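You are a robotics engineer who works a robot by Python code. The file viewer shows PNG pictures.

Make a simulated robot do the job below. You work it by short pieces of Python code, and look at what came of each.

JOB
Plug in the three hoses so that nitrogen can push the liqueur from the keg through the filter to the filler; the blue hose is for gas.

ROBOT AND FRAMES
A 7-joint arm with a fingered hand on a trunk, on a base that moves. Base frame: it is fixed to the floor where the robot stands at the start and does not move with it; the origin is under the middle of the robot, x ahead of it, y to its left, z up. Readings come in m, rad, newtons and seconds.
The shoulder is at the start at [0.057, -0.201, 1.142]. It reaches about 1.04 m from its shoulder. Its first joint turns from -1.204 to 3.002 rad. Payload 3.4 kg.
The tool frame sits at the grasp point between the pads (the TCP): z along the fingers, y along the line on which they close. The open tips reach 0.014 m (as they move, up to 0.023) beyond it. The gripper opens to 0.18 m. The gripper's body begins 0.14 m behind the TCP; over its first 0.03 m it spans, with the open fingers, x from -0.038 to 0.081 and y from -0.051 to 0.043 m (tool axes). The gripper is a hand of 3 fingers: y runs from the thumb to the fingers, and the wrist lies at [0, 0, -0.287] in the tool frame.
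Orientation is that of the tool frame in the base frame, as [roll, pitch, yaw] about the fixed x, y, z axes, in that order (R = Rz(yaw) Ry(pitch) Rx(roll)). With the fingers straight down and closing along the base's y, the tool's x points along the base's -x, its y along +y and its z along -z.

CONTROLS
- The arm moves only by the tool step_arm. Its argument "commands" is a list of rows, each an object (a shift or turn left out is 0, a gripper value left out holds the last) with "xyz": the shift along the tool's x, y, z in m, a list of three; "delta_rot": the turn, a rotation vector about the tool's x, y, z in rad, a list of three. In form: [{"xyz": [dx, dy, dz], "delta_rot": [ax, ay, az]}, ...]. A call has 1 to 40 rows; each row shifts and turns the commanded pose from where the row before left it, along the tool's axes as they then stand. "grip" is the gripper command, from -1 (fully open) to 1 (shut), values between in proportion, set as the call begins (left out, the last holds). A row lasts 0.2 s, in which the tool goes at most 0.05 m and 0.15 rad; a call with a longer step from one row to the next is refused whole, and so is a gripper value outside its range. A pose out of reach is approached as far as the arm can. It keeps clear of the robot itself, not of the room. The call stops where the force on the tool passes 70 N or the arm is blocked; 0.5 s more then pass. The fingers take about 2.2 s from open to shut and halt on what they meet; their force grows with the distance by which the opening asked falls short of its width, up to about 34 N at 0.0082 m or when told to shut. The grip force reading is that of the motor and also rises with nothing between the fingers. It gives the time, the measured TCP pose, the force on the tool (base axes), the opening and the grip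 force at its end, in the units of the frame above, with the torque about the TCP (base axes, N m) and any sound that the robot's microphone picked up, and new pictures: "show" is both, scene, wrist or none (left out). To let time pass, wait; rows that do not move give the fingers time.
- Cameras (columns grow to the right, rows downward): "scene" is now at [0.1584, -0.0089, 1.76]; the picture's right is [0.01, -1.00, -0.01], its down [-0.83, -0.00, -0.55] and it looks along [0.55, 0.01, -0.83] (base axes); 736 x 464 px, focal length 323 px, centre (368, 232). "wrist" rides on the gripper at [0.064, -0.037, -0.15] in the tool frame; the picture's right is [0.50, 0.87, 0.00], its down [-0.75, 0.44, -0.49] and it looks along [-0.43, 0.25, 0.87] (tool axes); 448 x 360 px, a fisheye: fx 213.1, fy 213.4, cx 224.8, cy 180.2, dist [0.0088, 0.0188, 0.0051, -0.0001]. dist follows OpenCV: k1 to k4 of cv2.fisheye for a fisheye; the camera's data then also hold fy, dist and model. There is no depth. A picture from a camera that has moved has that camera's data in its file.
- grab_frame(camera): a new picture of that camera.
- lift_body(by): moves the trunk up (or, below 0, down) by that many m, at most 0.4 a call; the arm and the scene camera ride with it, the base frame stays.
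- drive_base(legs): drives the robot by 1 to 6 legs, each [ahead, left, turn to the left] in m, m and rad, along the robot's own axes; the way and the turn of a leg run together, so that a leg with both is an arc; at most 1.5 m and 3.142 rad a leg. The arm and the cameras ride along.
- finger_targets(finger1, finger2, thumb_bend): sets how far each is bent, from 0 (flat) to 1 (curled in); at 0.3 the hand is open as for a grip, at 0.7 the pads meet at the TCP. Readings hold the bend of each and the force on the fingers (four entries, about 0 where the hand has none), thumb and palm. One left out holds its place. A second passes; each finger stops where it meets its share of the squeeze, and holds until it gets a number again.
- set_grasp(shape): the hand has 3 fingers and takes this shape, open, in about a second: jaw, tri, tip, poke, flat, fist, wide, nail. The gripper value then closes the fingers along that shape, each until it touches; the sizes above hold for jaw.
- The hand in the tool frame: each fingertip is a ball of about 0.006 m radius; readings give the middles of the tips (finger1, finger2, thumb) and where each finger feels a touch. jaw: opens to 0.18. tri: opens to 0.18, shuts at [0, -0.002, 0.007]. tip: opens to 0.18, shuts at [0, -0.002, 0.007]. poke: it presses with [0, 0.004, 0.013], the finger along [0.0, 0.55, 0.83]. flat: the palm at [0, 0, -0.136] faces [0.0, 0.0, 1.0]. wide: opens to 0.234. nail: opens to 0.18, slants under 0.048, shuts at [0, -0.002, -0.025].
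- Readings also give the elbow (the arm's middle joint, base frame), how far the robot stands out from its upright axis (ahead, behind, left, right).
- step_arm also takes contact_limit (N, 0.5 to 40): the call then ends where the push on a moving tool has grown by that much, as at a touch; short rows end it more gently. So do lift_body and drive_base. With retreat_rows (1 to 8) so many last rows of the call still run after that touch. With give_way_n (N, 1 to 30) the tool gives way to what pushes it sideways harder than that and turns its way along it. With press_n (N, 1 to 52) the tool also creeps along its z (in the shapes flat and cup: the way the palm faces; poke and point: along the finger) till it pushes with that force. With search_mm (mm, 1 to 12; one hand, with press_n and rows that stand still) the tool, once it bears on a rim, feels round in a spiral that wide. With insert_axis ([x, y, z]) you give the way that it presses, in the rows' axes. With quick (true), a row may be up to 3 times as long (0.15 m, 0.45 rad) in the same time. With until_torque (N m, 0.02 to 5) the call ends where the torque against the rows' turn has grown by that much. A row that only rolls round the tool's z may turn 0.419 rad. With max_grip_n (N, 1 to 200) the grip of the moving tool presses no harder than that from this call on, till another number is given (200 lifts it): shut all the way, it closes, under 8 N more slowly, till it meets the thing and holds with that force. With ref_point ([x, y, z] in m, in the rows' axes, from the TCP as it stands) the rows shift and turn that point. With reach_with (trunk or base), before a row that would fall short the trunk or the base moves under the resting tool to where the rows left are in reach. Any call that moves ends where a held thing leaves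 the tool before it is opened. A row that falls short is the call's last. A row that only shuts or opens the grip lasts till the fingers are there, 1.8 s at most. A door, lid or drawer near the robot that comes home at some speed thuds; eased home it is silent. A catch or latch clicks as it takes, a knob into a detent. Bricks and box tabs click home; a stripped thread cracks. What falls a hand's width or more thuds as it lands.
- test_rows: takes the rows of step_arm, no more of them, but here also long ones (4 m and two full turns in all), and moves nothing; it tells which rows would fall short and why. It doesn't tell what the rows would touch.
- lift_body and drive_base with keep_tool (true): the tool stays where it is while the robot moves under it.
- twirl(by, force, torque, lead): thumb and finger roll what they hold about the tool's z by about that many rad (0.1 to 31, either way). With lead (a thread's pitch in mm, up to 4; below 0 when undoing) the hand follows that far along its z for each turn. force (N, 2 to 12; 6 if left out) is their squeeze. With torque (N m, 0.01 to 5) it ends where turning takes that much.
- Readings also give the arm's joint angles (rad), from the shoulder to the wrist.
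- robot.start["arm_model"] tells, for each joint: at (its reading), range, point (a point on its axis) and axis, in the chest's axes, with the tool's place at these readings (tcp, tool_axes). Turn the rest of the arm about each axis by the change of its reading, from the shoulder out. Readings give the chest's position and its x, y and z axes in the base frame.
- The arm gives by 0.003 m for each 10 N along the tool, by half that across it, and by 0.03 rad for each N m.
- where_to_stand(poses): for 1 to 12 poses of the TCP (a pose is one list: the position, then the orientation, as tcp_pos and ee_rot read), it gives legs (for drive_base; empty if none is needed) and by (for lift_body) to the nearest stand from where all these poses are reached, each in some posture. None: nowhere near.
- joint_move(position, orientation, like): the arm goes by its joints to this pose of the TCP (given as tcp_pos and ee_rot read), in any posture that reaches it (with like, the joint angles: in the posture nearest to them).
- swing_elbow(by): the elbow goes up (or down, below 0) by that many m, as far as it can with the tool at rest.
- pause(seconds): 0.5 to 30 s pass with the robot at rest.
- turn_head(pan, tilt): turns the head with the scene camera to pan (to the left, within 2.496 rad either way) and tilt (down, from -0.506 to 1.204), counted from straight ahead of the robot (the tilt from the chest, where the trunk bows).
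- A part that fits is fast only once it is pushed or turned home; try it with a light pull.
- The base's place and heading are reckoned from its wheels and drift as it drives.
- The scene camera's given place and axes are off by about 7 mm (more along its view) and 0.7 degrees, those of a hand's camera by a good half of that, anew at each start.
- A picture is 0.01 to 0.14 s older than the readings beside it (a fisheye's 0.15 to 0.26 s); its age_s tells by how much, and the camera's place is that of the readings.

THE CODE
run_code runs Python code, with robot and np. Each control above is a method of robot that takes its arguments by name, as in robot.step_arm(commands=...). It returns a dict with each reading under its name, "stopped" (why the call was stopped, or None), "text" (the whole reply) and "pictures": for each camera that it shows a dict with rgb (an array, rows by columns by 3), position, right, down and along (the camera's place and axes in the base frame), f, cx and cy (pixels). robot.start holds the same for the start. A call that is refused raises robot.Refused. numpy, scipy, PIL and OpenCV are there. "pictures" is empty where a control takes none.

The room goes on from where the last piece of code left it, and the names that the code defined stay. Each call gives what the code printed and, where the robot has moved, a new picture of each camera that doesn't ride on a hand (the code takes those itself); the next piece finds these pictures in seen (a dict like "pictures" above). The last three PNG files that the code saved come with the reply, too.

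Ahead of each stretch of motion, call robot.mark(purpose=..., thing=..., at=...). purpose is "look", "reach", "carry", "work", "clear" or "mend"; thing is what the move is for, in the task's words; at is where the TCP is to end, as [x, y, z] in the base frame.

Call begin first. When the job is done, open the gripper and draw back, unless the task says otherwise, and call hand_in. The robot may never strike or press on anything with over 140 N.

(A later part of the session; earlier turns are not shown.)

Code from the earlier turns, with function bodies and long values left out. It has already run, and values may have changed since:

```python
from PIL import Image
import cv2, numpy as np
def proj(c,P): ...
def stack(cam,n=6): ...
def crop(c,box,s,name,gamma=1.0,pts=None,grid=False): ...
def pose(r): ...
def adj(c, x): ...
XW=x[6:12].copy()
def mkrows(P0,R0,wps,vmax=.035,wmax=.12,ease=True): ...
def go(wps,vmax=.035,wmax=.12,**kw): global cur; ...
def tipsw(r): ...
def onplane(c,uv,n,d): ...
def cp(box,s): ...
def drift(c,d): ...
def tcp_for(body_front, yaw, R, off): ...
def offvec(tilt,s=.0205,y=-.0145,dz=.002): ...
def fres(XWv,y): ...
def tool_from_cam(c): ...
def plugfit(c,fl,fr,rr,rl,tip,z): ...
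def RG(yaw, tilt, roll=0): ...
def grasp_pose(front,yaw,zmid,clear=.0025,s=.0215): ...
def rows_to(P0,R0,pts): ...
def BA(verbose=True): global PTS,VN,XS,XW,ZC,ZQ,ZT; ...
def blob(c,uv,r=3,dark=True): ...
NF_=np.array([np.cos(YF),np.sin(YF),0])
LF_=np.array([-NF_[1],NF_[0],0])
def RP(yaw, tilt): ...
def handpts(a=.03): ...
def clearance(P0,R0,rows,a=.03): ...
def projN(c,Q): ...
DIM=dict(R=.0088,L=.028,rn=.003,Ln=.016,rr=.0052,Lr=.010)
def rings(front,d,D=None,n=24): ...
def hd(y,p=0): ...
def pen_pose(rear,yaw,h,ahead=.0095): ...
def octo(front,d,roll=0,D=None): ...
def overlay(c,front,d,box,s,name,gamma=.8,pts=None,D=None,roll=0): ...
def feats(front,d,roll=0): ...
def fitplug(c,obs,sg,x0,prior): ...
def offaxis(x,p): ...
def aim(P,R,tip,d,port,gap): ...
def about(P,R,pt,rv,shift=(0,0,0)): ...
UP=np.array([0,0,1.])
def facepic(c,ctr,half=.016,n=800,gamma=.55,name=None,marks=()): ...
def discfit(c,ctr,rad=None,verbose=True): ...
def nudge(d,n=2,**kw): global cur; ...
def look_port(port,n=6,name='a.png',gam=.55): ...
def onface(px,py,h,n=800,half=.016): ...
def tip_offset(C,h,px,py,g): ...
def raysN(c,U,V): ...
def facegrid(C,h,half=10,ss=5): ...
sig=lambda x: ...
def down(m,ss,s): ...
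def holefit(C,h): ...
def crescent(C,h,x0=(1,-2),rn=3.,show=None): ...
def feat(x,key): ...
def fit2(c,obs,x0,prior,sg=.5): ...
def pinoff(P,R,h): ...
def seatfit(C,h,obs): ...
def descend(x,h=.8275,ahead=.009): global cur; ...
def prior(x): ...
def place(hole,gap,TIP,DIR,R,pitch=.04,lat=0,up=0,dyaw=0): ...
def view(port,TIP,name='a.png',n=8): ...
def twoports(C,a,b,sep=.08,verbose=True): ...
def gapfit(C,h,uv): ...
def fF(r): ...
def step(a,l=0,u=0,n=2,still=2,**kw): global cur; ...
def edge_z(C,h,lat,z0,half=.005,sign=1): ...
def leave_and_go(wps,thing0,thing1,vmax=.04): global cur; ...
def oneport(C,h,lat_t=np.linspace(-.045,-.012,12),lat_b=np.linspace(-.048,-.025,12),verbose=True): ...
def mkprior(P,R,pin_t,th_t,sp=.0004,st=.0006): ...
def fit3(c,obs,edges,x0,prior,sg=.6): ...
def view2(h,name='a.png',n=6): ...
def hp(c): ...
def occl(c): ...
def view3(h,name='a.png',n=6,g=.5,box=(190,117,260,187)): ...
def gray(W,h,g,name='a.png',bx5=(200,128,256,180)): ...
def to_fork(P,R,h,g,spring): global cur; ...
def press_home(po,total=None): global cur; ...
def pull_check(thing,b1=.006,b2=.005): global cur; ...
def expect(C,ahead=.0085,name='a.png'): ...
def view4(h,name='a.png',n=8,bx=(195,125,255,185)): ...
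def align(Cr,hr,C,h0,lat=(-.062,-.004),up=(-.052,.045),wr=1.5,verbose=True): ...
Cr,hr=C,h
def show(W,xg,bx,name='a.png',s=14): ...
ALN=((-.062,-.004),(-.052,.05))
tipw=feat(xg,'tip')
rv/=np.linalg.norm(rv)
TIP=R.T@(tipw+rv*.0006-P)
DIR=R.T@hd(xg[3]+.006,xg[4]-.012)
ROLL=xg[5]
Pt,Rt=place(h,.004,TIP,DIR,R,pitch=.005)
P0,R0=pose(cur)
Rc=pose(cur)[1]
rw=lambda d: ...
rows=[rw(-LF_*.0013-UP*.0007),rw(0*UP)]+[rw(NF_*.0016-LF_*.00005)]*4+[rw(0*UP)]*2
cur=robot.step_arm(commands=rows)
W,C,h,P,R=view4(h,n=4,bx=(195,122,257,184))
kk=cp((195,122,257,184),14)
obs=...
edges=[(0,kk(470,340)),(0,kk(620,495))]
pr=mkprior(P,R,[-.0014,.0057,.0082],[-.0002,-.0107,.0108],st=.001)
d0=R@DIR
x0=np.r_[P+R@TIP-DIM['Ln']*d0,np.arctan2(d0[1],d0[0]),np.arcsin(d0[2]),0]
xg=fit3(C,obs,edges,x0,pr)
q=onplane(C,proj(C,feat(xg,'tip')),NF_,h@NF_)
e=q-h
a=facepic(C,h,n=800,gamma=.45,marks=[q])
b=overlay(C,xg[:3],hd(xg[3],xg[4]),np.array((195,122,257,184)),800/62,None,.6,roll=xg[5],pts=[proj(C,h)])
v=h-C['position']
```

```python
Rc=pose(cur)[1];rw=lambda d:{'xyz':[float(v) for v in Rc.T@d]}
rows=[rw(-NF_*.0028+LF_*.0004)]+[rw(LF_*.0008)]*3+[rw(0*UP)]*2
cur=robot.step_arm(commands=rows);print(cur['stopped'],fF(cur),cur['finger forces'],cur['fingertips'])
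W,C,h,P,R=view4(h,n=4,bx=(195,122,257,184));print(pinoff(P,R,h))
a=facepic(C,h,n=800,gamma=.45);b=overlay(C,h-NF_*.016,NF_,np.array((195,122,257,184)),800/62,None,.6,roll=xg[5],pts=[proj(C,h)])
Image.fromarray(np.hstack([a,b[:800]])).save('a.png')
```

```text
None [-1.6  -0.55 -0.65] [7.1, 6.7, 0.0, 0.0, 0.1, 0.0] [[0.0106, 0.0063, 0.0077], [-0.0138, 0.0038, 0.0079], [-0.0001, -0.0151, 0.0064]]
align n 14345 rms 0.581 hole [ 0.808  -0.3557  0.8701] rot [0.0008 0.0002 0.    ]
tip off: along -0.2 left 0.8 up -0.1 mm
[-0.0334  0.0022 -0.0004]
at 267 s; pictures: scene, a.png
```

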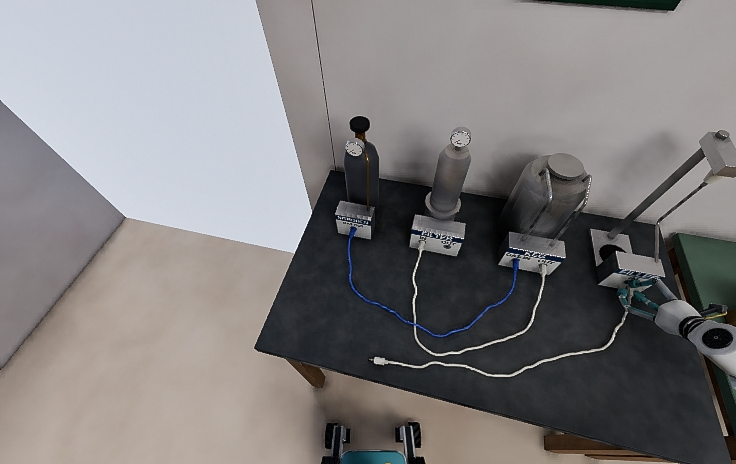

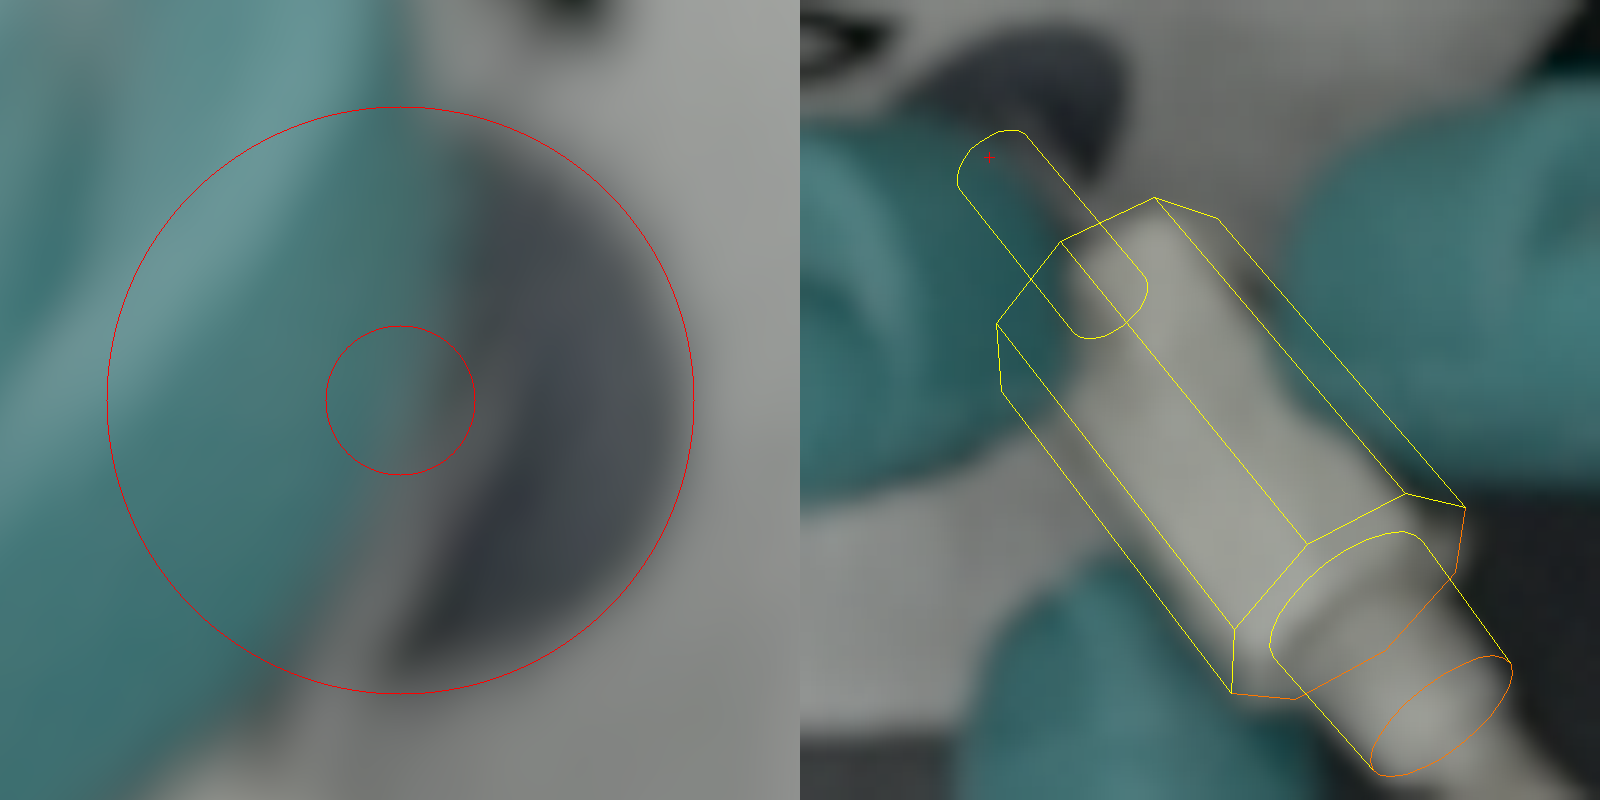

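```python
P0,R0=pose(cur);pin=P0+R0@np.array([-.0015,.005,.008])
P1,R1=about(P0,R0,pin,[0,0,.07],-NF_*.001-LF_*.0008)
rows=mkrows(P0,R0,[(P1,R1)],.002,.02)+[{'xyz':[0,0,0]}]*2
cur=robot.step_arm(commands=rows);print(cur['stopped'],fF(cur),cur['finger forces'],cur['fingertips'])
def view5(h,g=.016,n=4):
    W=stack('wrist',n);C=adj(W,XW);P,R=tool_from_cam(W);h=align(Cr,hr,C,h,*ALN);print('pinch',pinoff(P,R,h))
    a=facepic(C,h,n=800,gamma=.45);b=overlay(C,h-NF_*g,NF_,np.array((195,122,257,184)),800/62,None,.6,roll=ROLL,pts=[proj(C,h)])
    Image.fromarray(np.hstack([a,b[:800]])).save('a.png');return W,C,h,P,R
W,C,h,P,R=view5(h)
```

```text
None [-0.38  0.17 -0.15] [7.1, 6.7, 0.0, 0.0, 0.3, 0.0] [[0.0124, 0.0059, 0.0078], [-0.013, 0.0037, 0.0081], [-0.0001, -0.0151, 0.0064]]
align n 14952 rms 0.656 hole [ 0.8076 -0.3555  0.8686] rot [ 0.0001 -0.0007  0.0001]
pinch [-0.0339  0.0012 -0.0002]
at 268 s; pictures: scene, a.png
```

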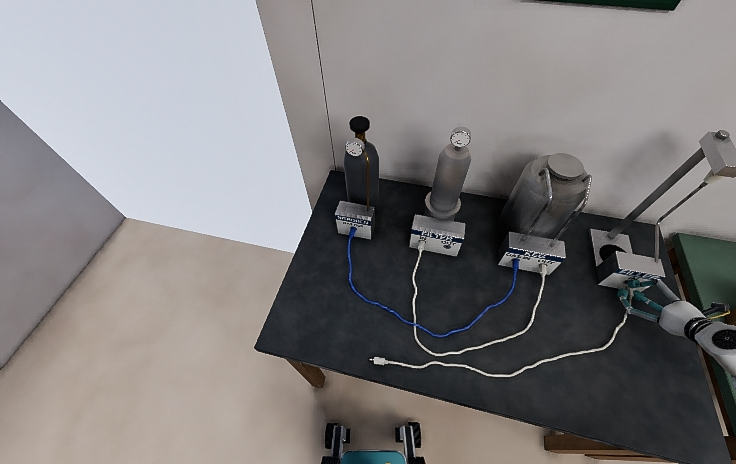

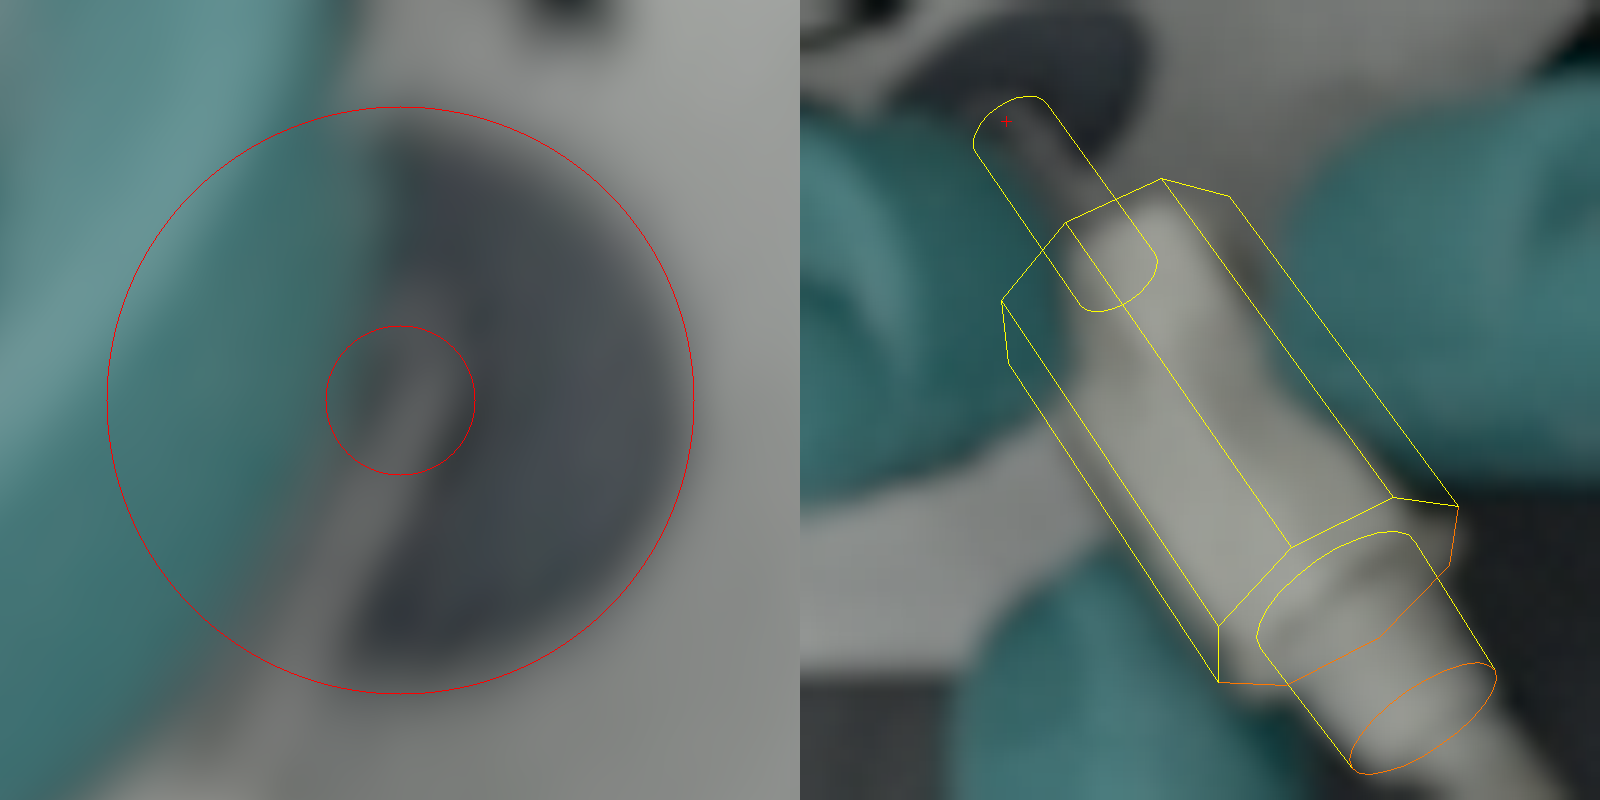

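```python
bx7=(195,118,260,186);a=crop(W,bx7,14,None,.55);im=W['rgb'].mean(2);b=crop({'rgb':np.dstack([np.clip((im-8)*5,0,255)]*3)},bx7,14,None,1)
Image.fromarray(np.hstack([a,b])).save('a.png');print(cur['touch'])
```

```text
[[0.0084, 0.0048, 0.0083], [-0.0088, 0.0041, 0.0085], None]
at 268 s; pictures: a.png
```

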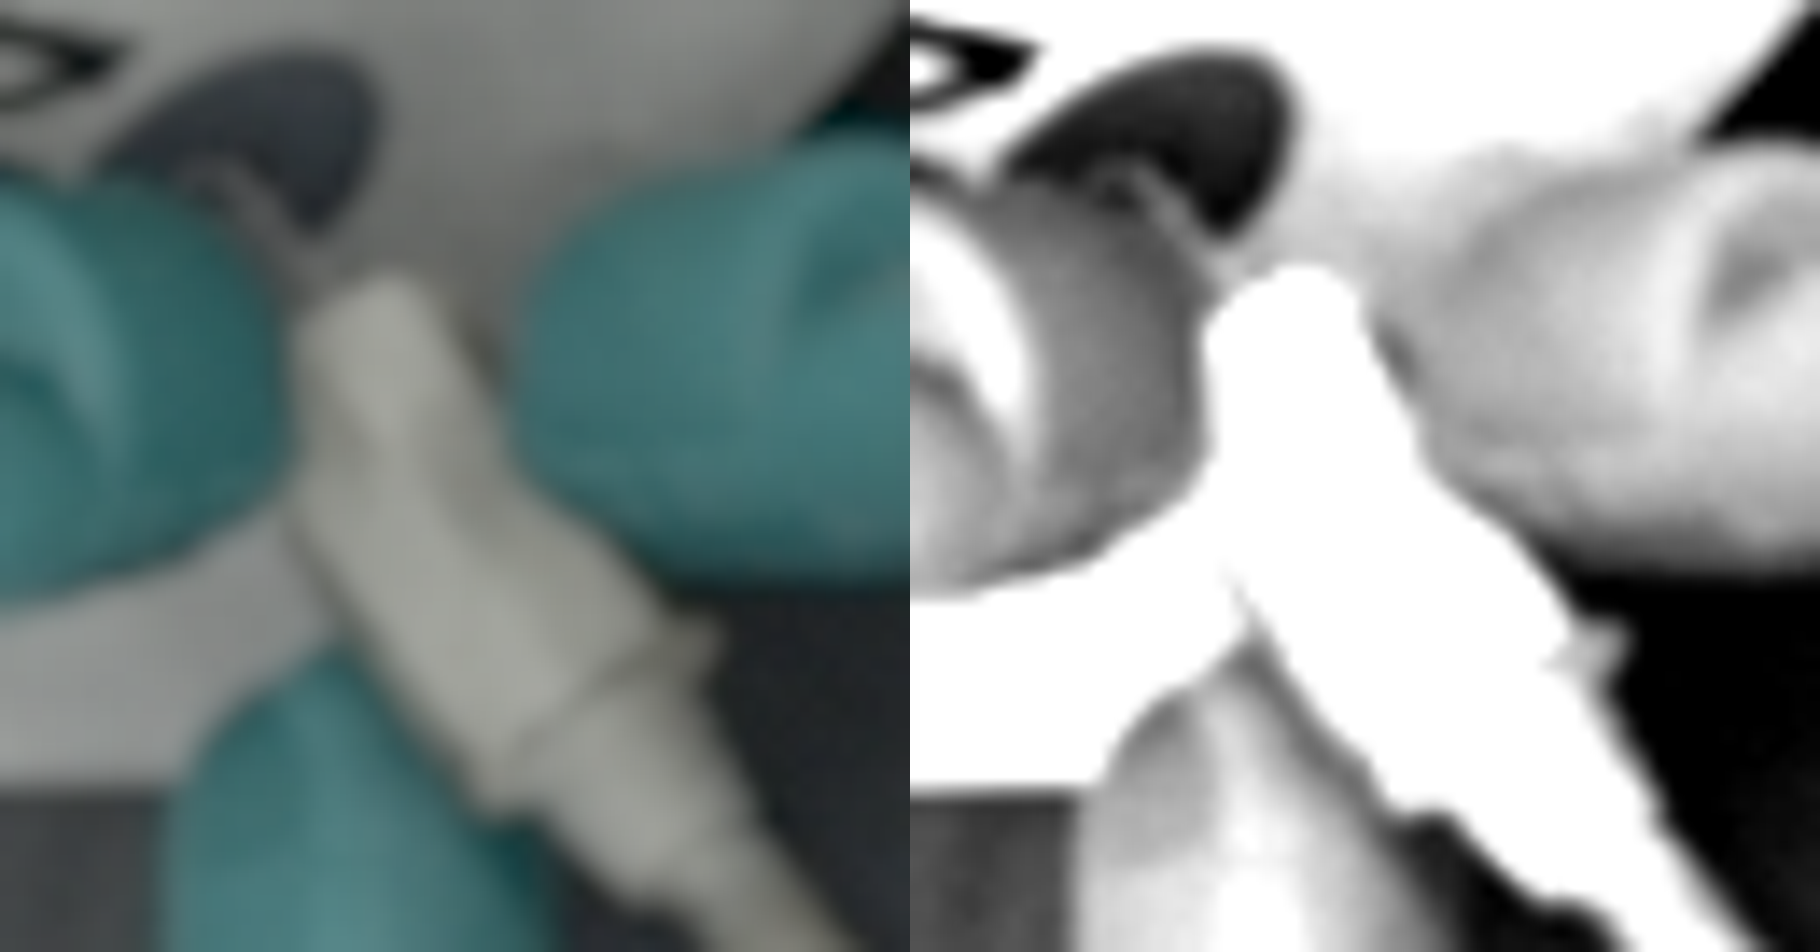

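```python
Rc=pose(cur)[1];rw=lambda d:{'xyz':[float(v) for v in Rc.T@d]}
rows=[rw(-UP*.0008-LF_*.0002)]+[rw(NF_*.0012)]*3+[rw(0*UP)]*2
cur=robot.step_arm(commands=rows);print(cur['stopped'],fF(cur),cur['finger forces'],cur['fingertips'])
W,C,h,P,R=view5(h)
```

```text
None [-0.57 -0.62 -0.55] [7.3, 6.9, 0.0, 0.0, 0.0, 0.0] [[0.0124, 0.0059, 0.0078], [-0.013, 0.0037, 0.0081], [-0.0001, -0.0151, 0.0064]]
align n 14194 rms 0.676 hole [ 0.8078 -0.3562  0.8704] rot [0.0003 0.0002 0.    ]
pinch [-0.031   0.0014 -0.0014]
at 269 s; pictures: scene, a.png
```

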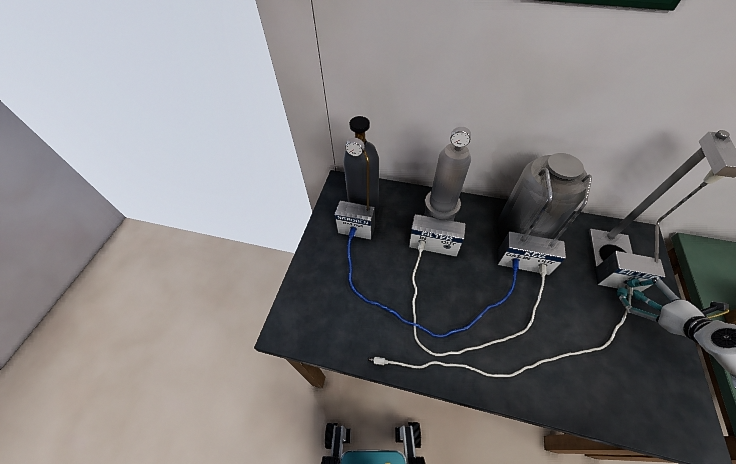

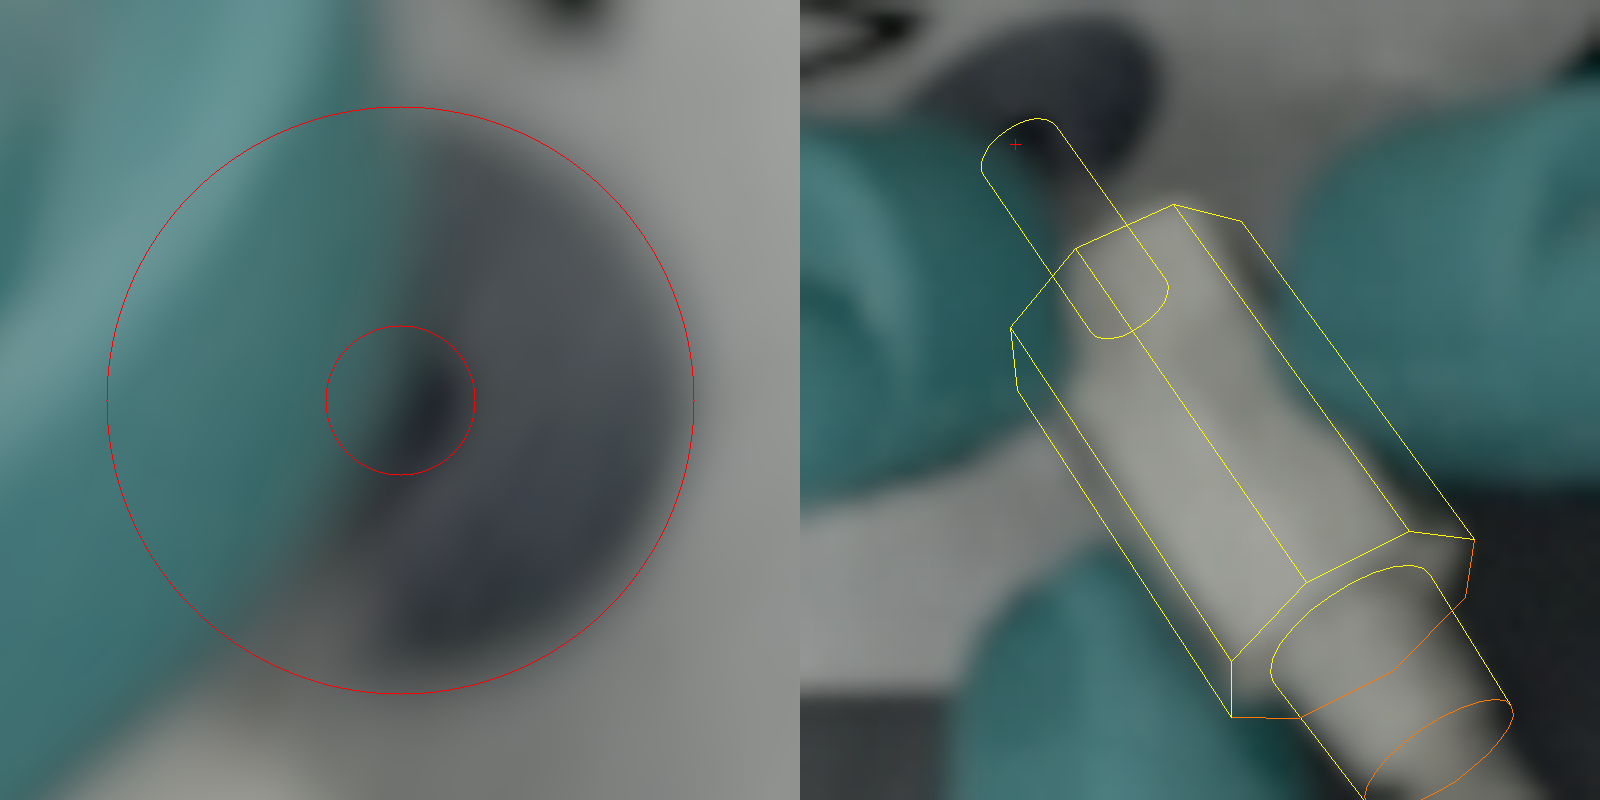

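```python
import inspect
P0,R0=pose(cur)
robot.mark(purpose='work',thing='push the plug of the white hose into filler IN',at=[float(a) for a in P0+NF_*.0065+UP*.002])
step(.0065,-.0008,.002,n=3,still=2,contact_limit=7)
W,C,h,P,R=view5(h,g=.008)
print(cur['fingertips'])
```

```text
None F [-6.42  0.18 -0.23] fing [7.6, 7.4, 0.1, 0.0, 0.0, 0.0] heard None
align n 13887 rms 0.702 hole [ 0.8074 -0.3563  0.8689] rot [ 0.0009  0.001  -0.0008]
pinch [-0.0276  0.0013 -0.0007]
[[0.0116, 0.0086, 0.0085], [-0.0143, 0.0035, 0.0087], [-0.0001, -0.0151, 0.0064]]
at 271 s; pictures: scene, a.png
```

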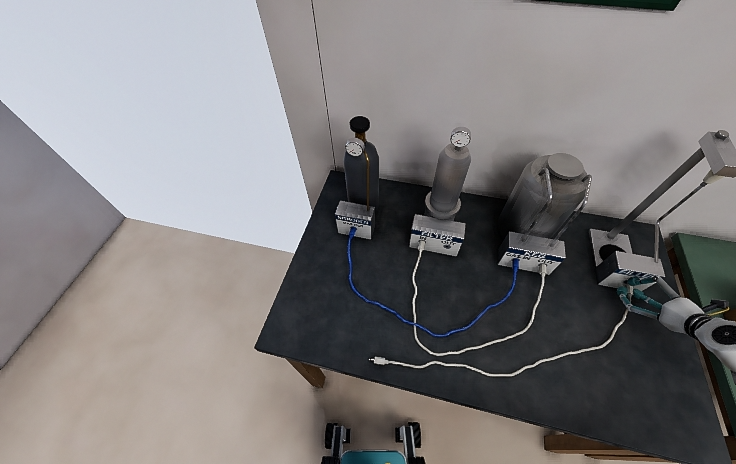

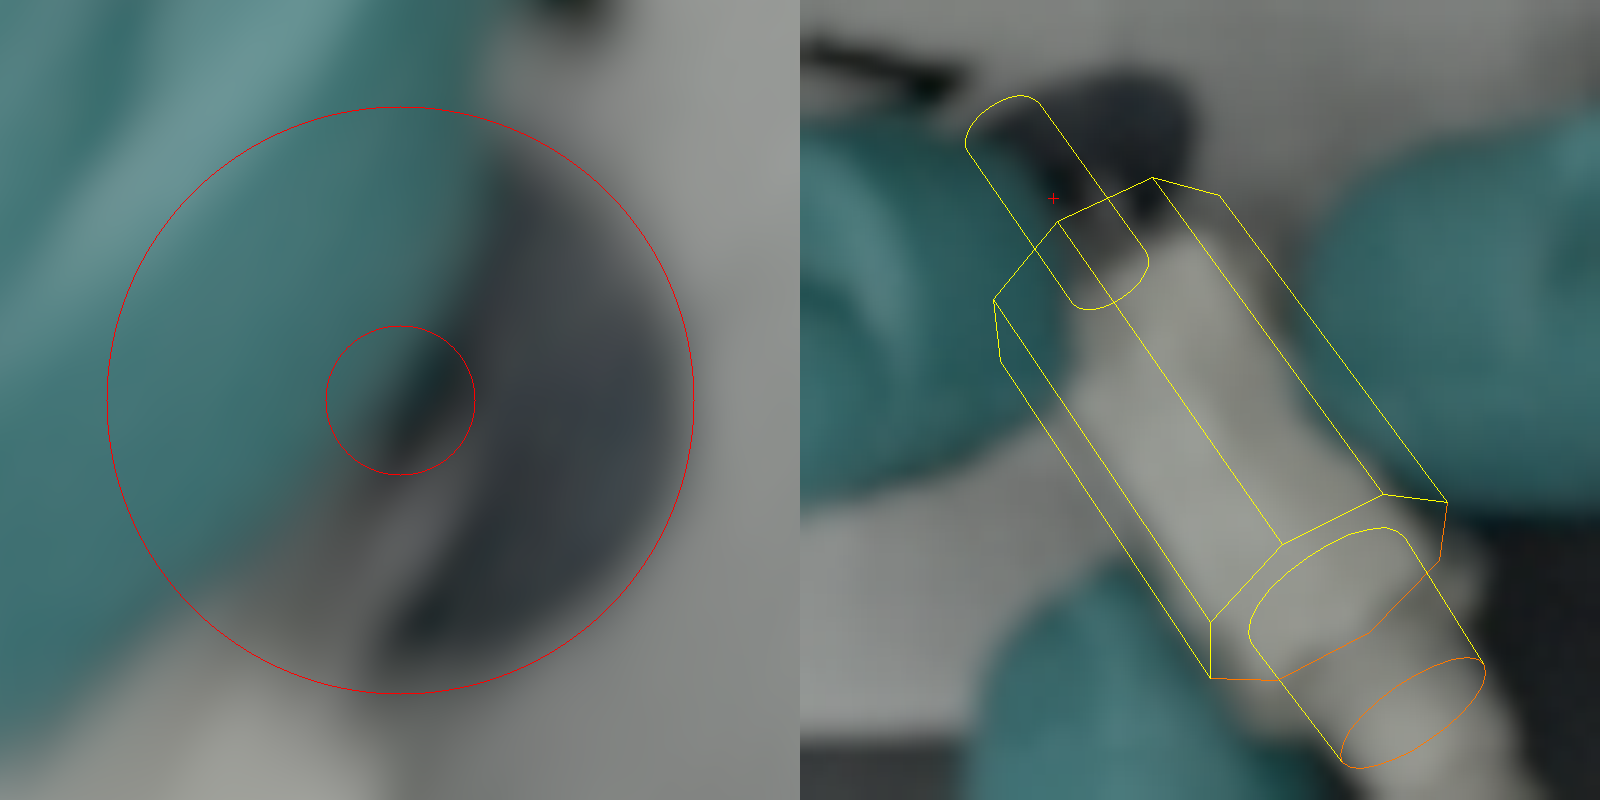

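```python
print(DIM,TIP,DIR,ROLL)
W=stack('wrist',8);C=adj(W,XW);P,R=tool_from_cam(W);h=align(Cr,hr,C,h,*ALN);print(pinoff(P,R,h))
im=W['rgb'].mean(2);G={'rgb':np.dstack([np.clip((im-10)*2.2,0,255)]*3)};G.update({k:v for k,v in C.items() if k!='rgb'})
bx=np.array((195,122,261,194))
Image.fromarray(np.hstack([overlay(C,h-NF_*.0135,NF_,bx,12,None,.6,roll=ROLL,pts=[proj(C,h)]),overlay(G,h-NF_*.0135,NF_,bx,12,None,.7,roll=ROLL,pts=[proj(C,h)])])).save('a.png')
crop(W,(195,122,261,194),14,'b.png',.55)
```

```text
{'R': 0.0092, 'L': 0.028, 'rn': 0.003, 'Ln': 0.0152, 'rr': 0.0058, 'Lr': 0.01} [ 0.0029 -0.0177  0.0317] [ 0.0898 -0.6785  0.7291] -0.042373120031114125
align n 13755 rms 0.707 hole [ 0.8074 -0.3563  0.8689] rot [ 0.0009  0.0011 -0.0007]
[-0.0276  0.0013 -0.0007]
at 271 s; pictures: a.png, b.png
```

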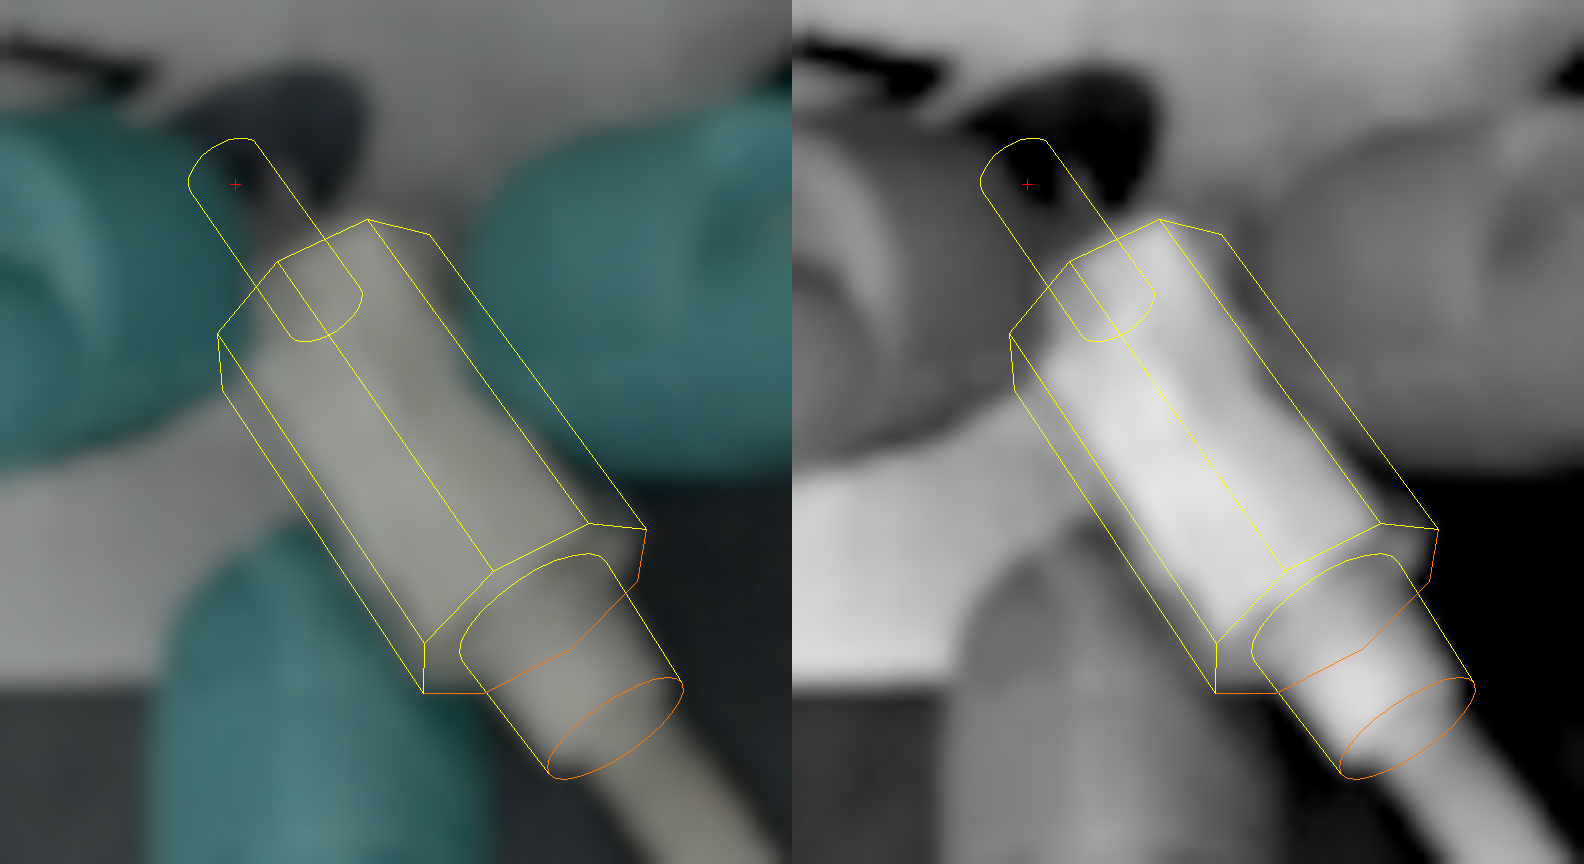

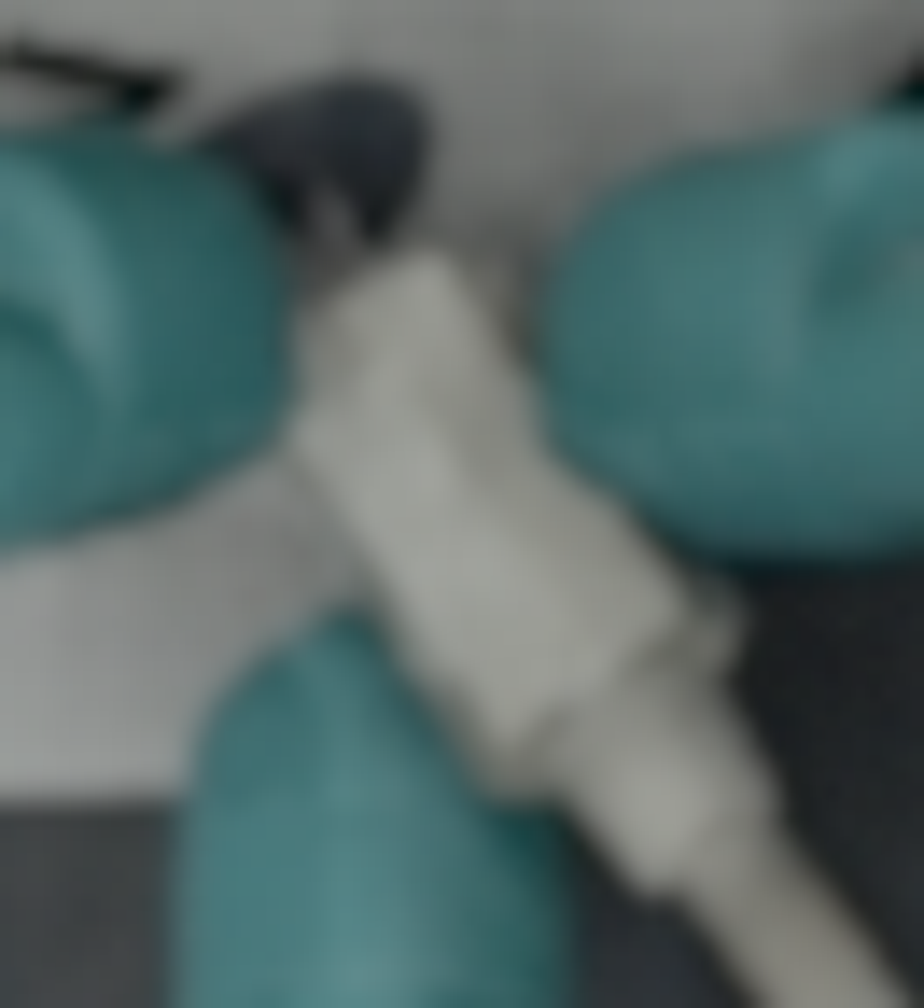

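```python
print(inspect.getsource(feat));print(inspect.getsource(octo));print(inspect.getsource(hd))
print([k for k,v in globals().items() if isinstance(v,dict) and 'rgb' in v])
ray=(h-NF_*.027-C['position']);print(np.linalg.norm(ray));ray/=np.linalg.norm(ray);print('ray',ray@NF_,ray@LF_,ray[2])
t=np.array(cur['fingertips'])
for i in range(3):
    e=P+R@t[i]-h;print(i,np.round([e@NF_,e@LF_,e[2]],4),(proj(C,P+R@t[i])+.5-[195,122])*14)
print(cur.keys());print(cur['text'])
```

```text
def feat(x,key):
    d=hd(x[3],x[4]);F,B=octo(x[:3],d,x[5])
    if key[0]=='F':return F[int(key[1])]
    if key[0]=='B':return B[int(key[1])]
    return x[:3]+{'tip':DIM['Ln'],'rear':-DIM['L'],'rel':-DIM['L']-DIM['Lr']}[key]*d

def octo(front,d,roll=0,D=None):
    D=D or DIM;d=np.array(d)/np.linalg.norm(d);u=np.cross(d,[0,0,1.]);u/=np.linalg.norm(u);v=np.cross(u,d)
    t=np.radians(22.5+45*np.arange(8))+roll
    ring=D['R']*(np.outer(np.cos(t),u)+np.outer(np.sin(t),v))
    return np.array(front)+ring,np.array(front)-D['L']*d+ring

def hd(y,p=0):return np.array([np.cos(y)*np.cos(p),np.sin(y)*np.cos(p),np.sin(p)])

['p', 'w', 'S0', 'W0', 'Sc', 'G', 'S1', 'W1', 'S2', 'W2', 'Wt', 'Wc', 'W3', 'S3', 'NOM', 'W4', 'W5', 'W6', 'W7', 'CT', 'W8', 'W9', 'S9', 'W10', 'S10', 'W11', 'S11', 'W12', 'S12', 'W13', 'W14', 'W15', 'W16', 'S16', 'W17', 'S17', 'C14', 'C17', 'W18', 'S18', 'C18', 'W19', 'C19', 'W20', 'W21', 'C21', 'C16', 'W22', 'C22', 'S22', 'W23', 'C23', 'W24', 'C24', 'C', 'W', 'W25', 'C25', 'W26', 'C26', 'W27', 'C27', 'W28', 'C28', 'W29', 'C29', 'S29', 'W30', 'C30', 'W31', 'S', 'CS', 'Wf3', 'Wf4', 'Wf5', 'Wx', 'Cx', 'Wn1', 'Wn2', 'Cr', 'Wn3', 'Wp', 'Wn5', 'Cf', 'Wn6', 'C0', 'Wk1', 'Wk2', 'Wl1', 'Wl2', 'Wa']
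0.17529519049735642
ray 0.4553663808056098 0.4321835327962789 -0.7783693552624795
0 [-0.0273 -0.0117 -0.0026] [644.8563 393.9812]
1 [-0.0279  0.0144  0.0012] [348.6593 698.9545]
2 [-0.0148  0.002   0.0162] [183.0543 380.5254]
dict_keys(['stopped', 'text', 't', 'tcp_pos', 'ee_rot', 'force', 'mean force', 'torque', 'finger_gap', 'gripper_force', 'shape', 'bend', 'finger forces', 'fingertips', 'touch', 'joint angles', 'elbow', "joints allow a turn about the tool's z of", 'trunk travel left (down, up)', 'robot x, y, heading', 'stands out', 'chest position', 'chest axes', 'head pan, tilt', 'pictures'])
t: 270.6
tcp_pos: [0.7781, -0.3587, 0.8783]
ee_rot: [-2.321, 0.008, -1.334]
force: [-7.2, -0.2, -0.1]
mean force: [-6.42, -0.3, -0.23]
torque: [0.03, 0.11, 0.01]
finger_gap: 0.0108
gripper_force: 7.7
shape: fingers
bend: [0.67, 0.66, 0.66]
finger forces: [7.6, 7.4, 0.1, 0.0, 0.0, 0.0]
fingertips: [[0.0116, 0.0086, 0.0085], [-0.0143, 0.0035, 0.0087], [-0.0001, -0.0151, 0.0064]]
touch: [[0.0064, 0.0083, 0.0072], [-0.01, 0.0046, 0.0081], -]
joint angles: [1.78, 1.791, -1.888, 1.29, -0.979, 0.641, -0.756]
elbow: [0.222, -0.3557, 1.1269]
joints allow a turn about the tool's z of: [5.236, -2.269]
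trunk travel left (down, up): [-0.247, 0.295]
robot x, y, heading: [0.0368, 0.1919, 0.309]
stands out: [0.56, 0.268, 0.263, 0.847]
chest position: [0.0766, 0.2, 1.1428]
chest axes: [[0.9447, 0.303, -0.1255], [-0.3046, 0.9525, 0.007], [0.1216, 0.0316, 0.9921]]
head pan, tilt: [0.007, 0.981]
at 271 s; pictures: none, as the robot has not moved
```

```python
step(0,-.0013,.002,n=2,still=2)
W,C,h,P,R=view5(h,g=.011)
print(cur['fingertips'],cur['touch'])
```

```text
None F [-5.32  0.55 -0.75] fing [6.7, 7.4, 0.0, 0.0, 0.1, 0.1] heard None
align n 13368 rms 0.694 hole [ 0.8068 -0.3563  0.8694] rot [ 0.0004  0.0006 -0.0002]
pinch [-0.0271  0.0004  0.0007]
[[0.0116, 0.0086, 0.0085], [-0.0143, 0.0035, 0.0087], [-0.0001, -0.0151, 0.0064]] [[0.0066, 0.0074, 0.0081], [-0.0099, 0.0045, 0.0082], None]
at 272 s; pictures: scene, a.png
```

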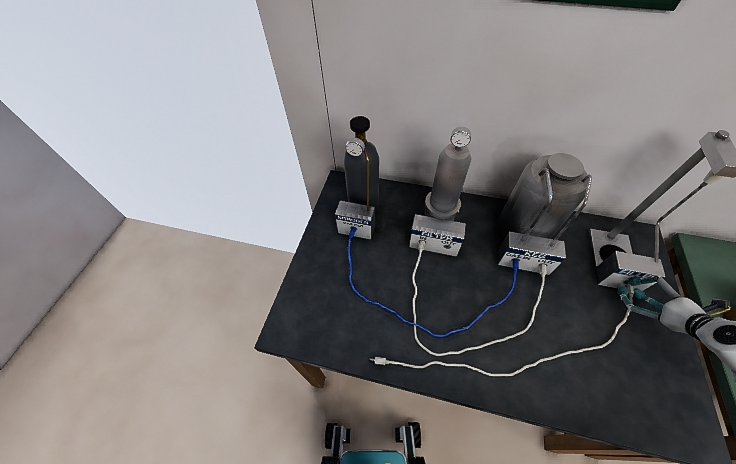

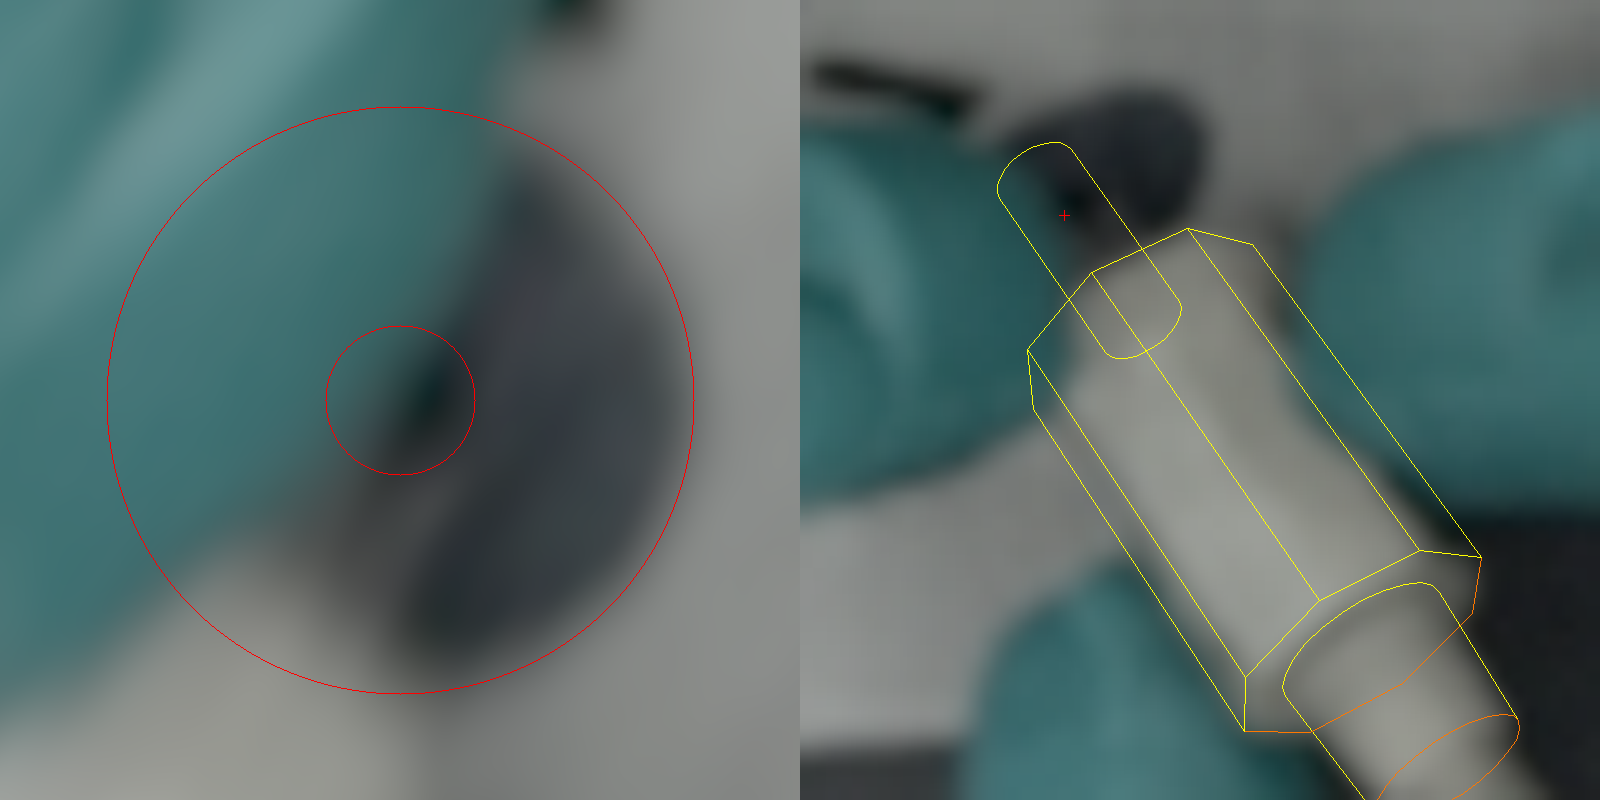

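```python
step(.002,-.0003,.0013,n=2,still=2)
W,C,h,P,R=view5(h,g=.008)
print(cur['fingertips'],cur['touch'])
```

```text
None F [-3.35  0.8  -0.96] fing [6.6, 7.0, 0.0, 0.0, 0.0, 0.1] heard None
align n 12109 rms 0.761 hole [ 0.8077 -0.3565  0.87  ] rot [ 0.001   0.0009 -0.0005]
pinch [-0.0241  0.0002  0.0018]
[[0.0116, 0.0086, 0.0085], [-0.0143, 0.0035, 0.0087], [-0.0001, -0.0151, 0.0064]] [[0.0071, 0.0067, 0.0081], [-0.0102, 0.0057, 0.0078], None]
at 272 s; pictures: scene, a.png
```

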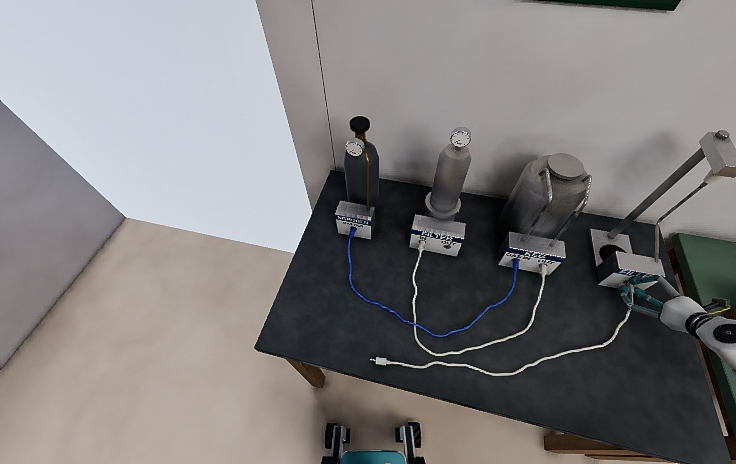

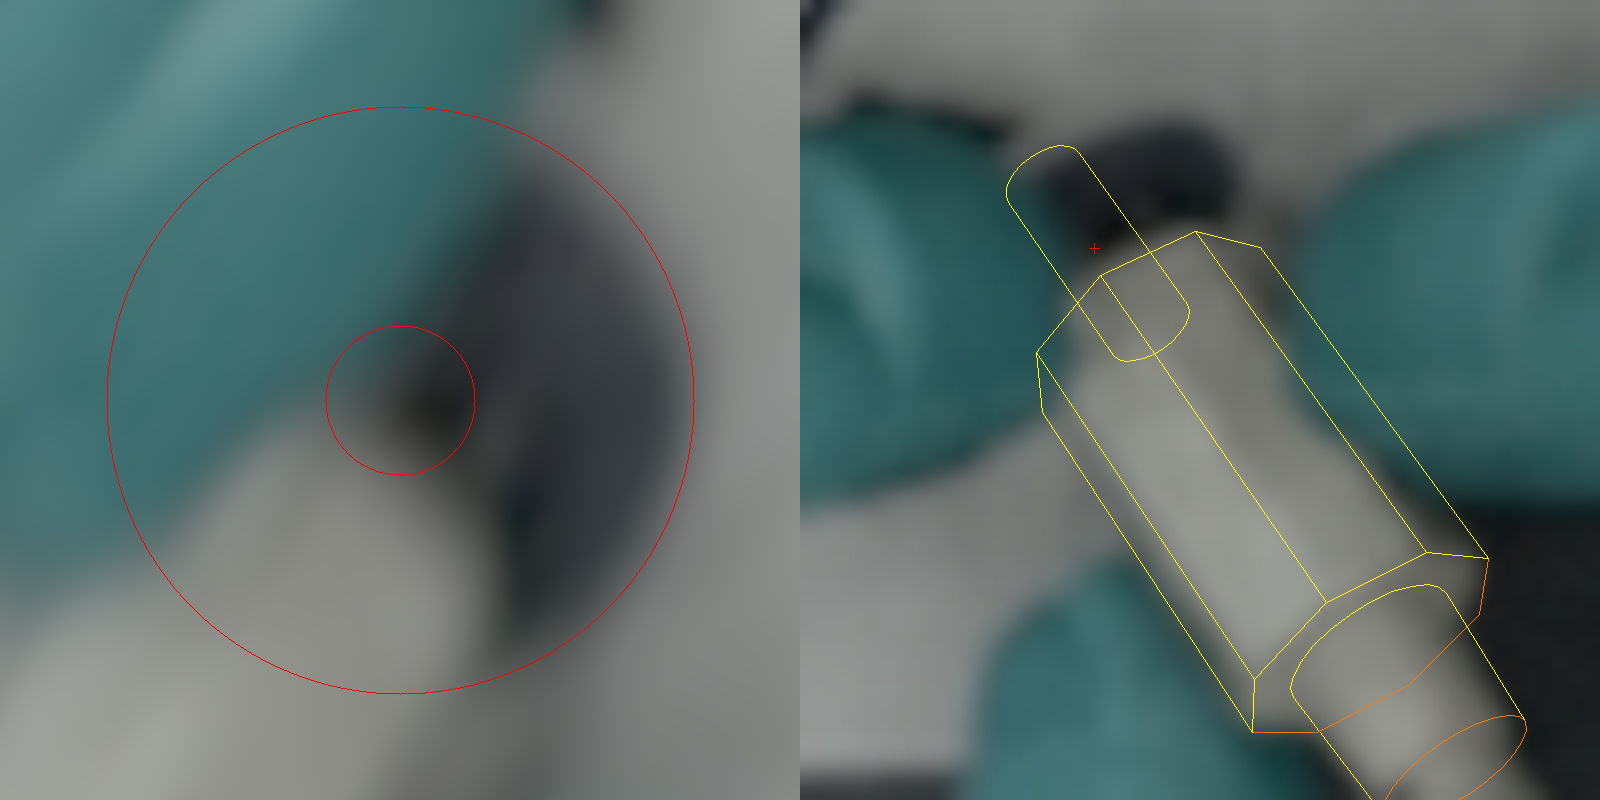

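```python
robot.mark(purpose='work',thing='press the plug of the white hose home in filler IN',at=[float(a) for a in h-NF_*.03+UP*.006])
to_fork(P,R,h,.0075,.0013)
W=stack('wrist',4);C=adj(W,XW);P,R=tool_from_cam(W);h=align(Cr,hr,C,h,*ALN)
e=P+R@np.array([0,.004,.008])-h;print('fork',e@NF_,e@LF_,e[2])
gray(W,h,.0075,bx5=(196,122,256,184))
```

```text
None [-0.79 -1.14  0.2 ] [0.1, 0.1, 0.0, 0.1, 0.1, 0.1]
align n 14952 rms 0.614 hole [ 0.8065 -0.3553  0.87  ] rot [ 0.0007 -0.0002 -0.0006]
fork -0.044309089227097205 -0.0005166639275697531 0.0011483690464242358
at 274 s; pictures: scene, a.png
```

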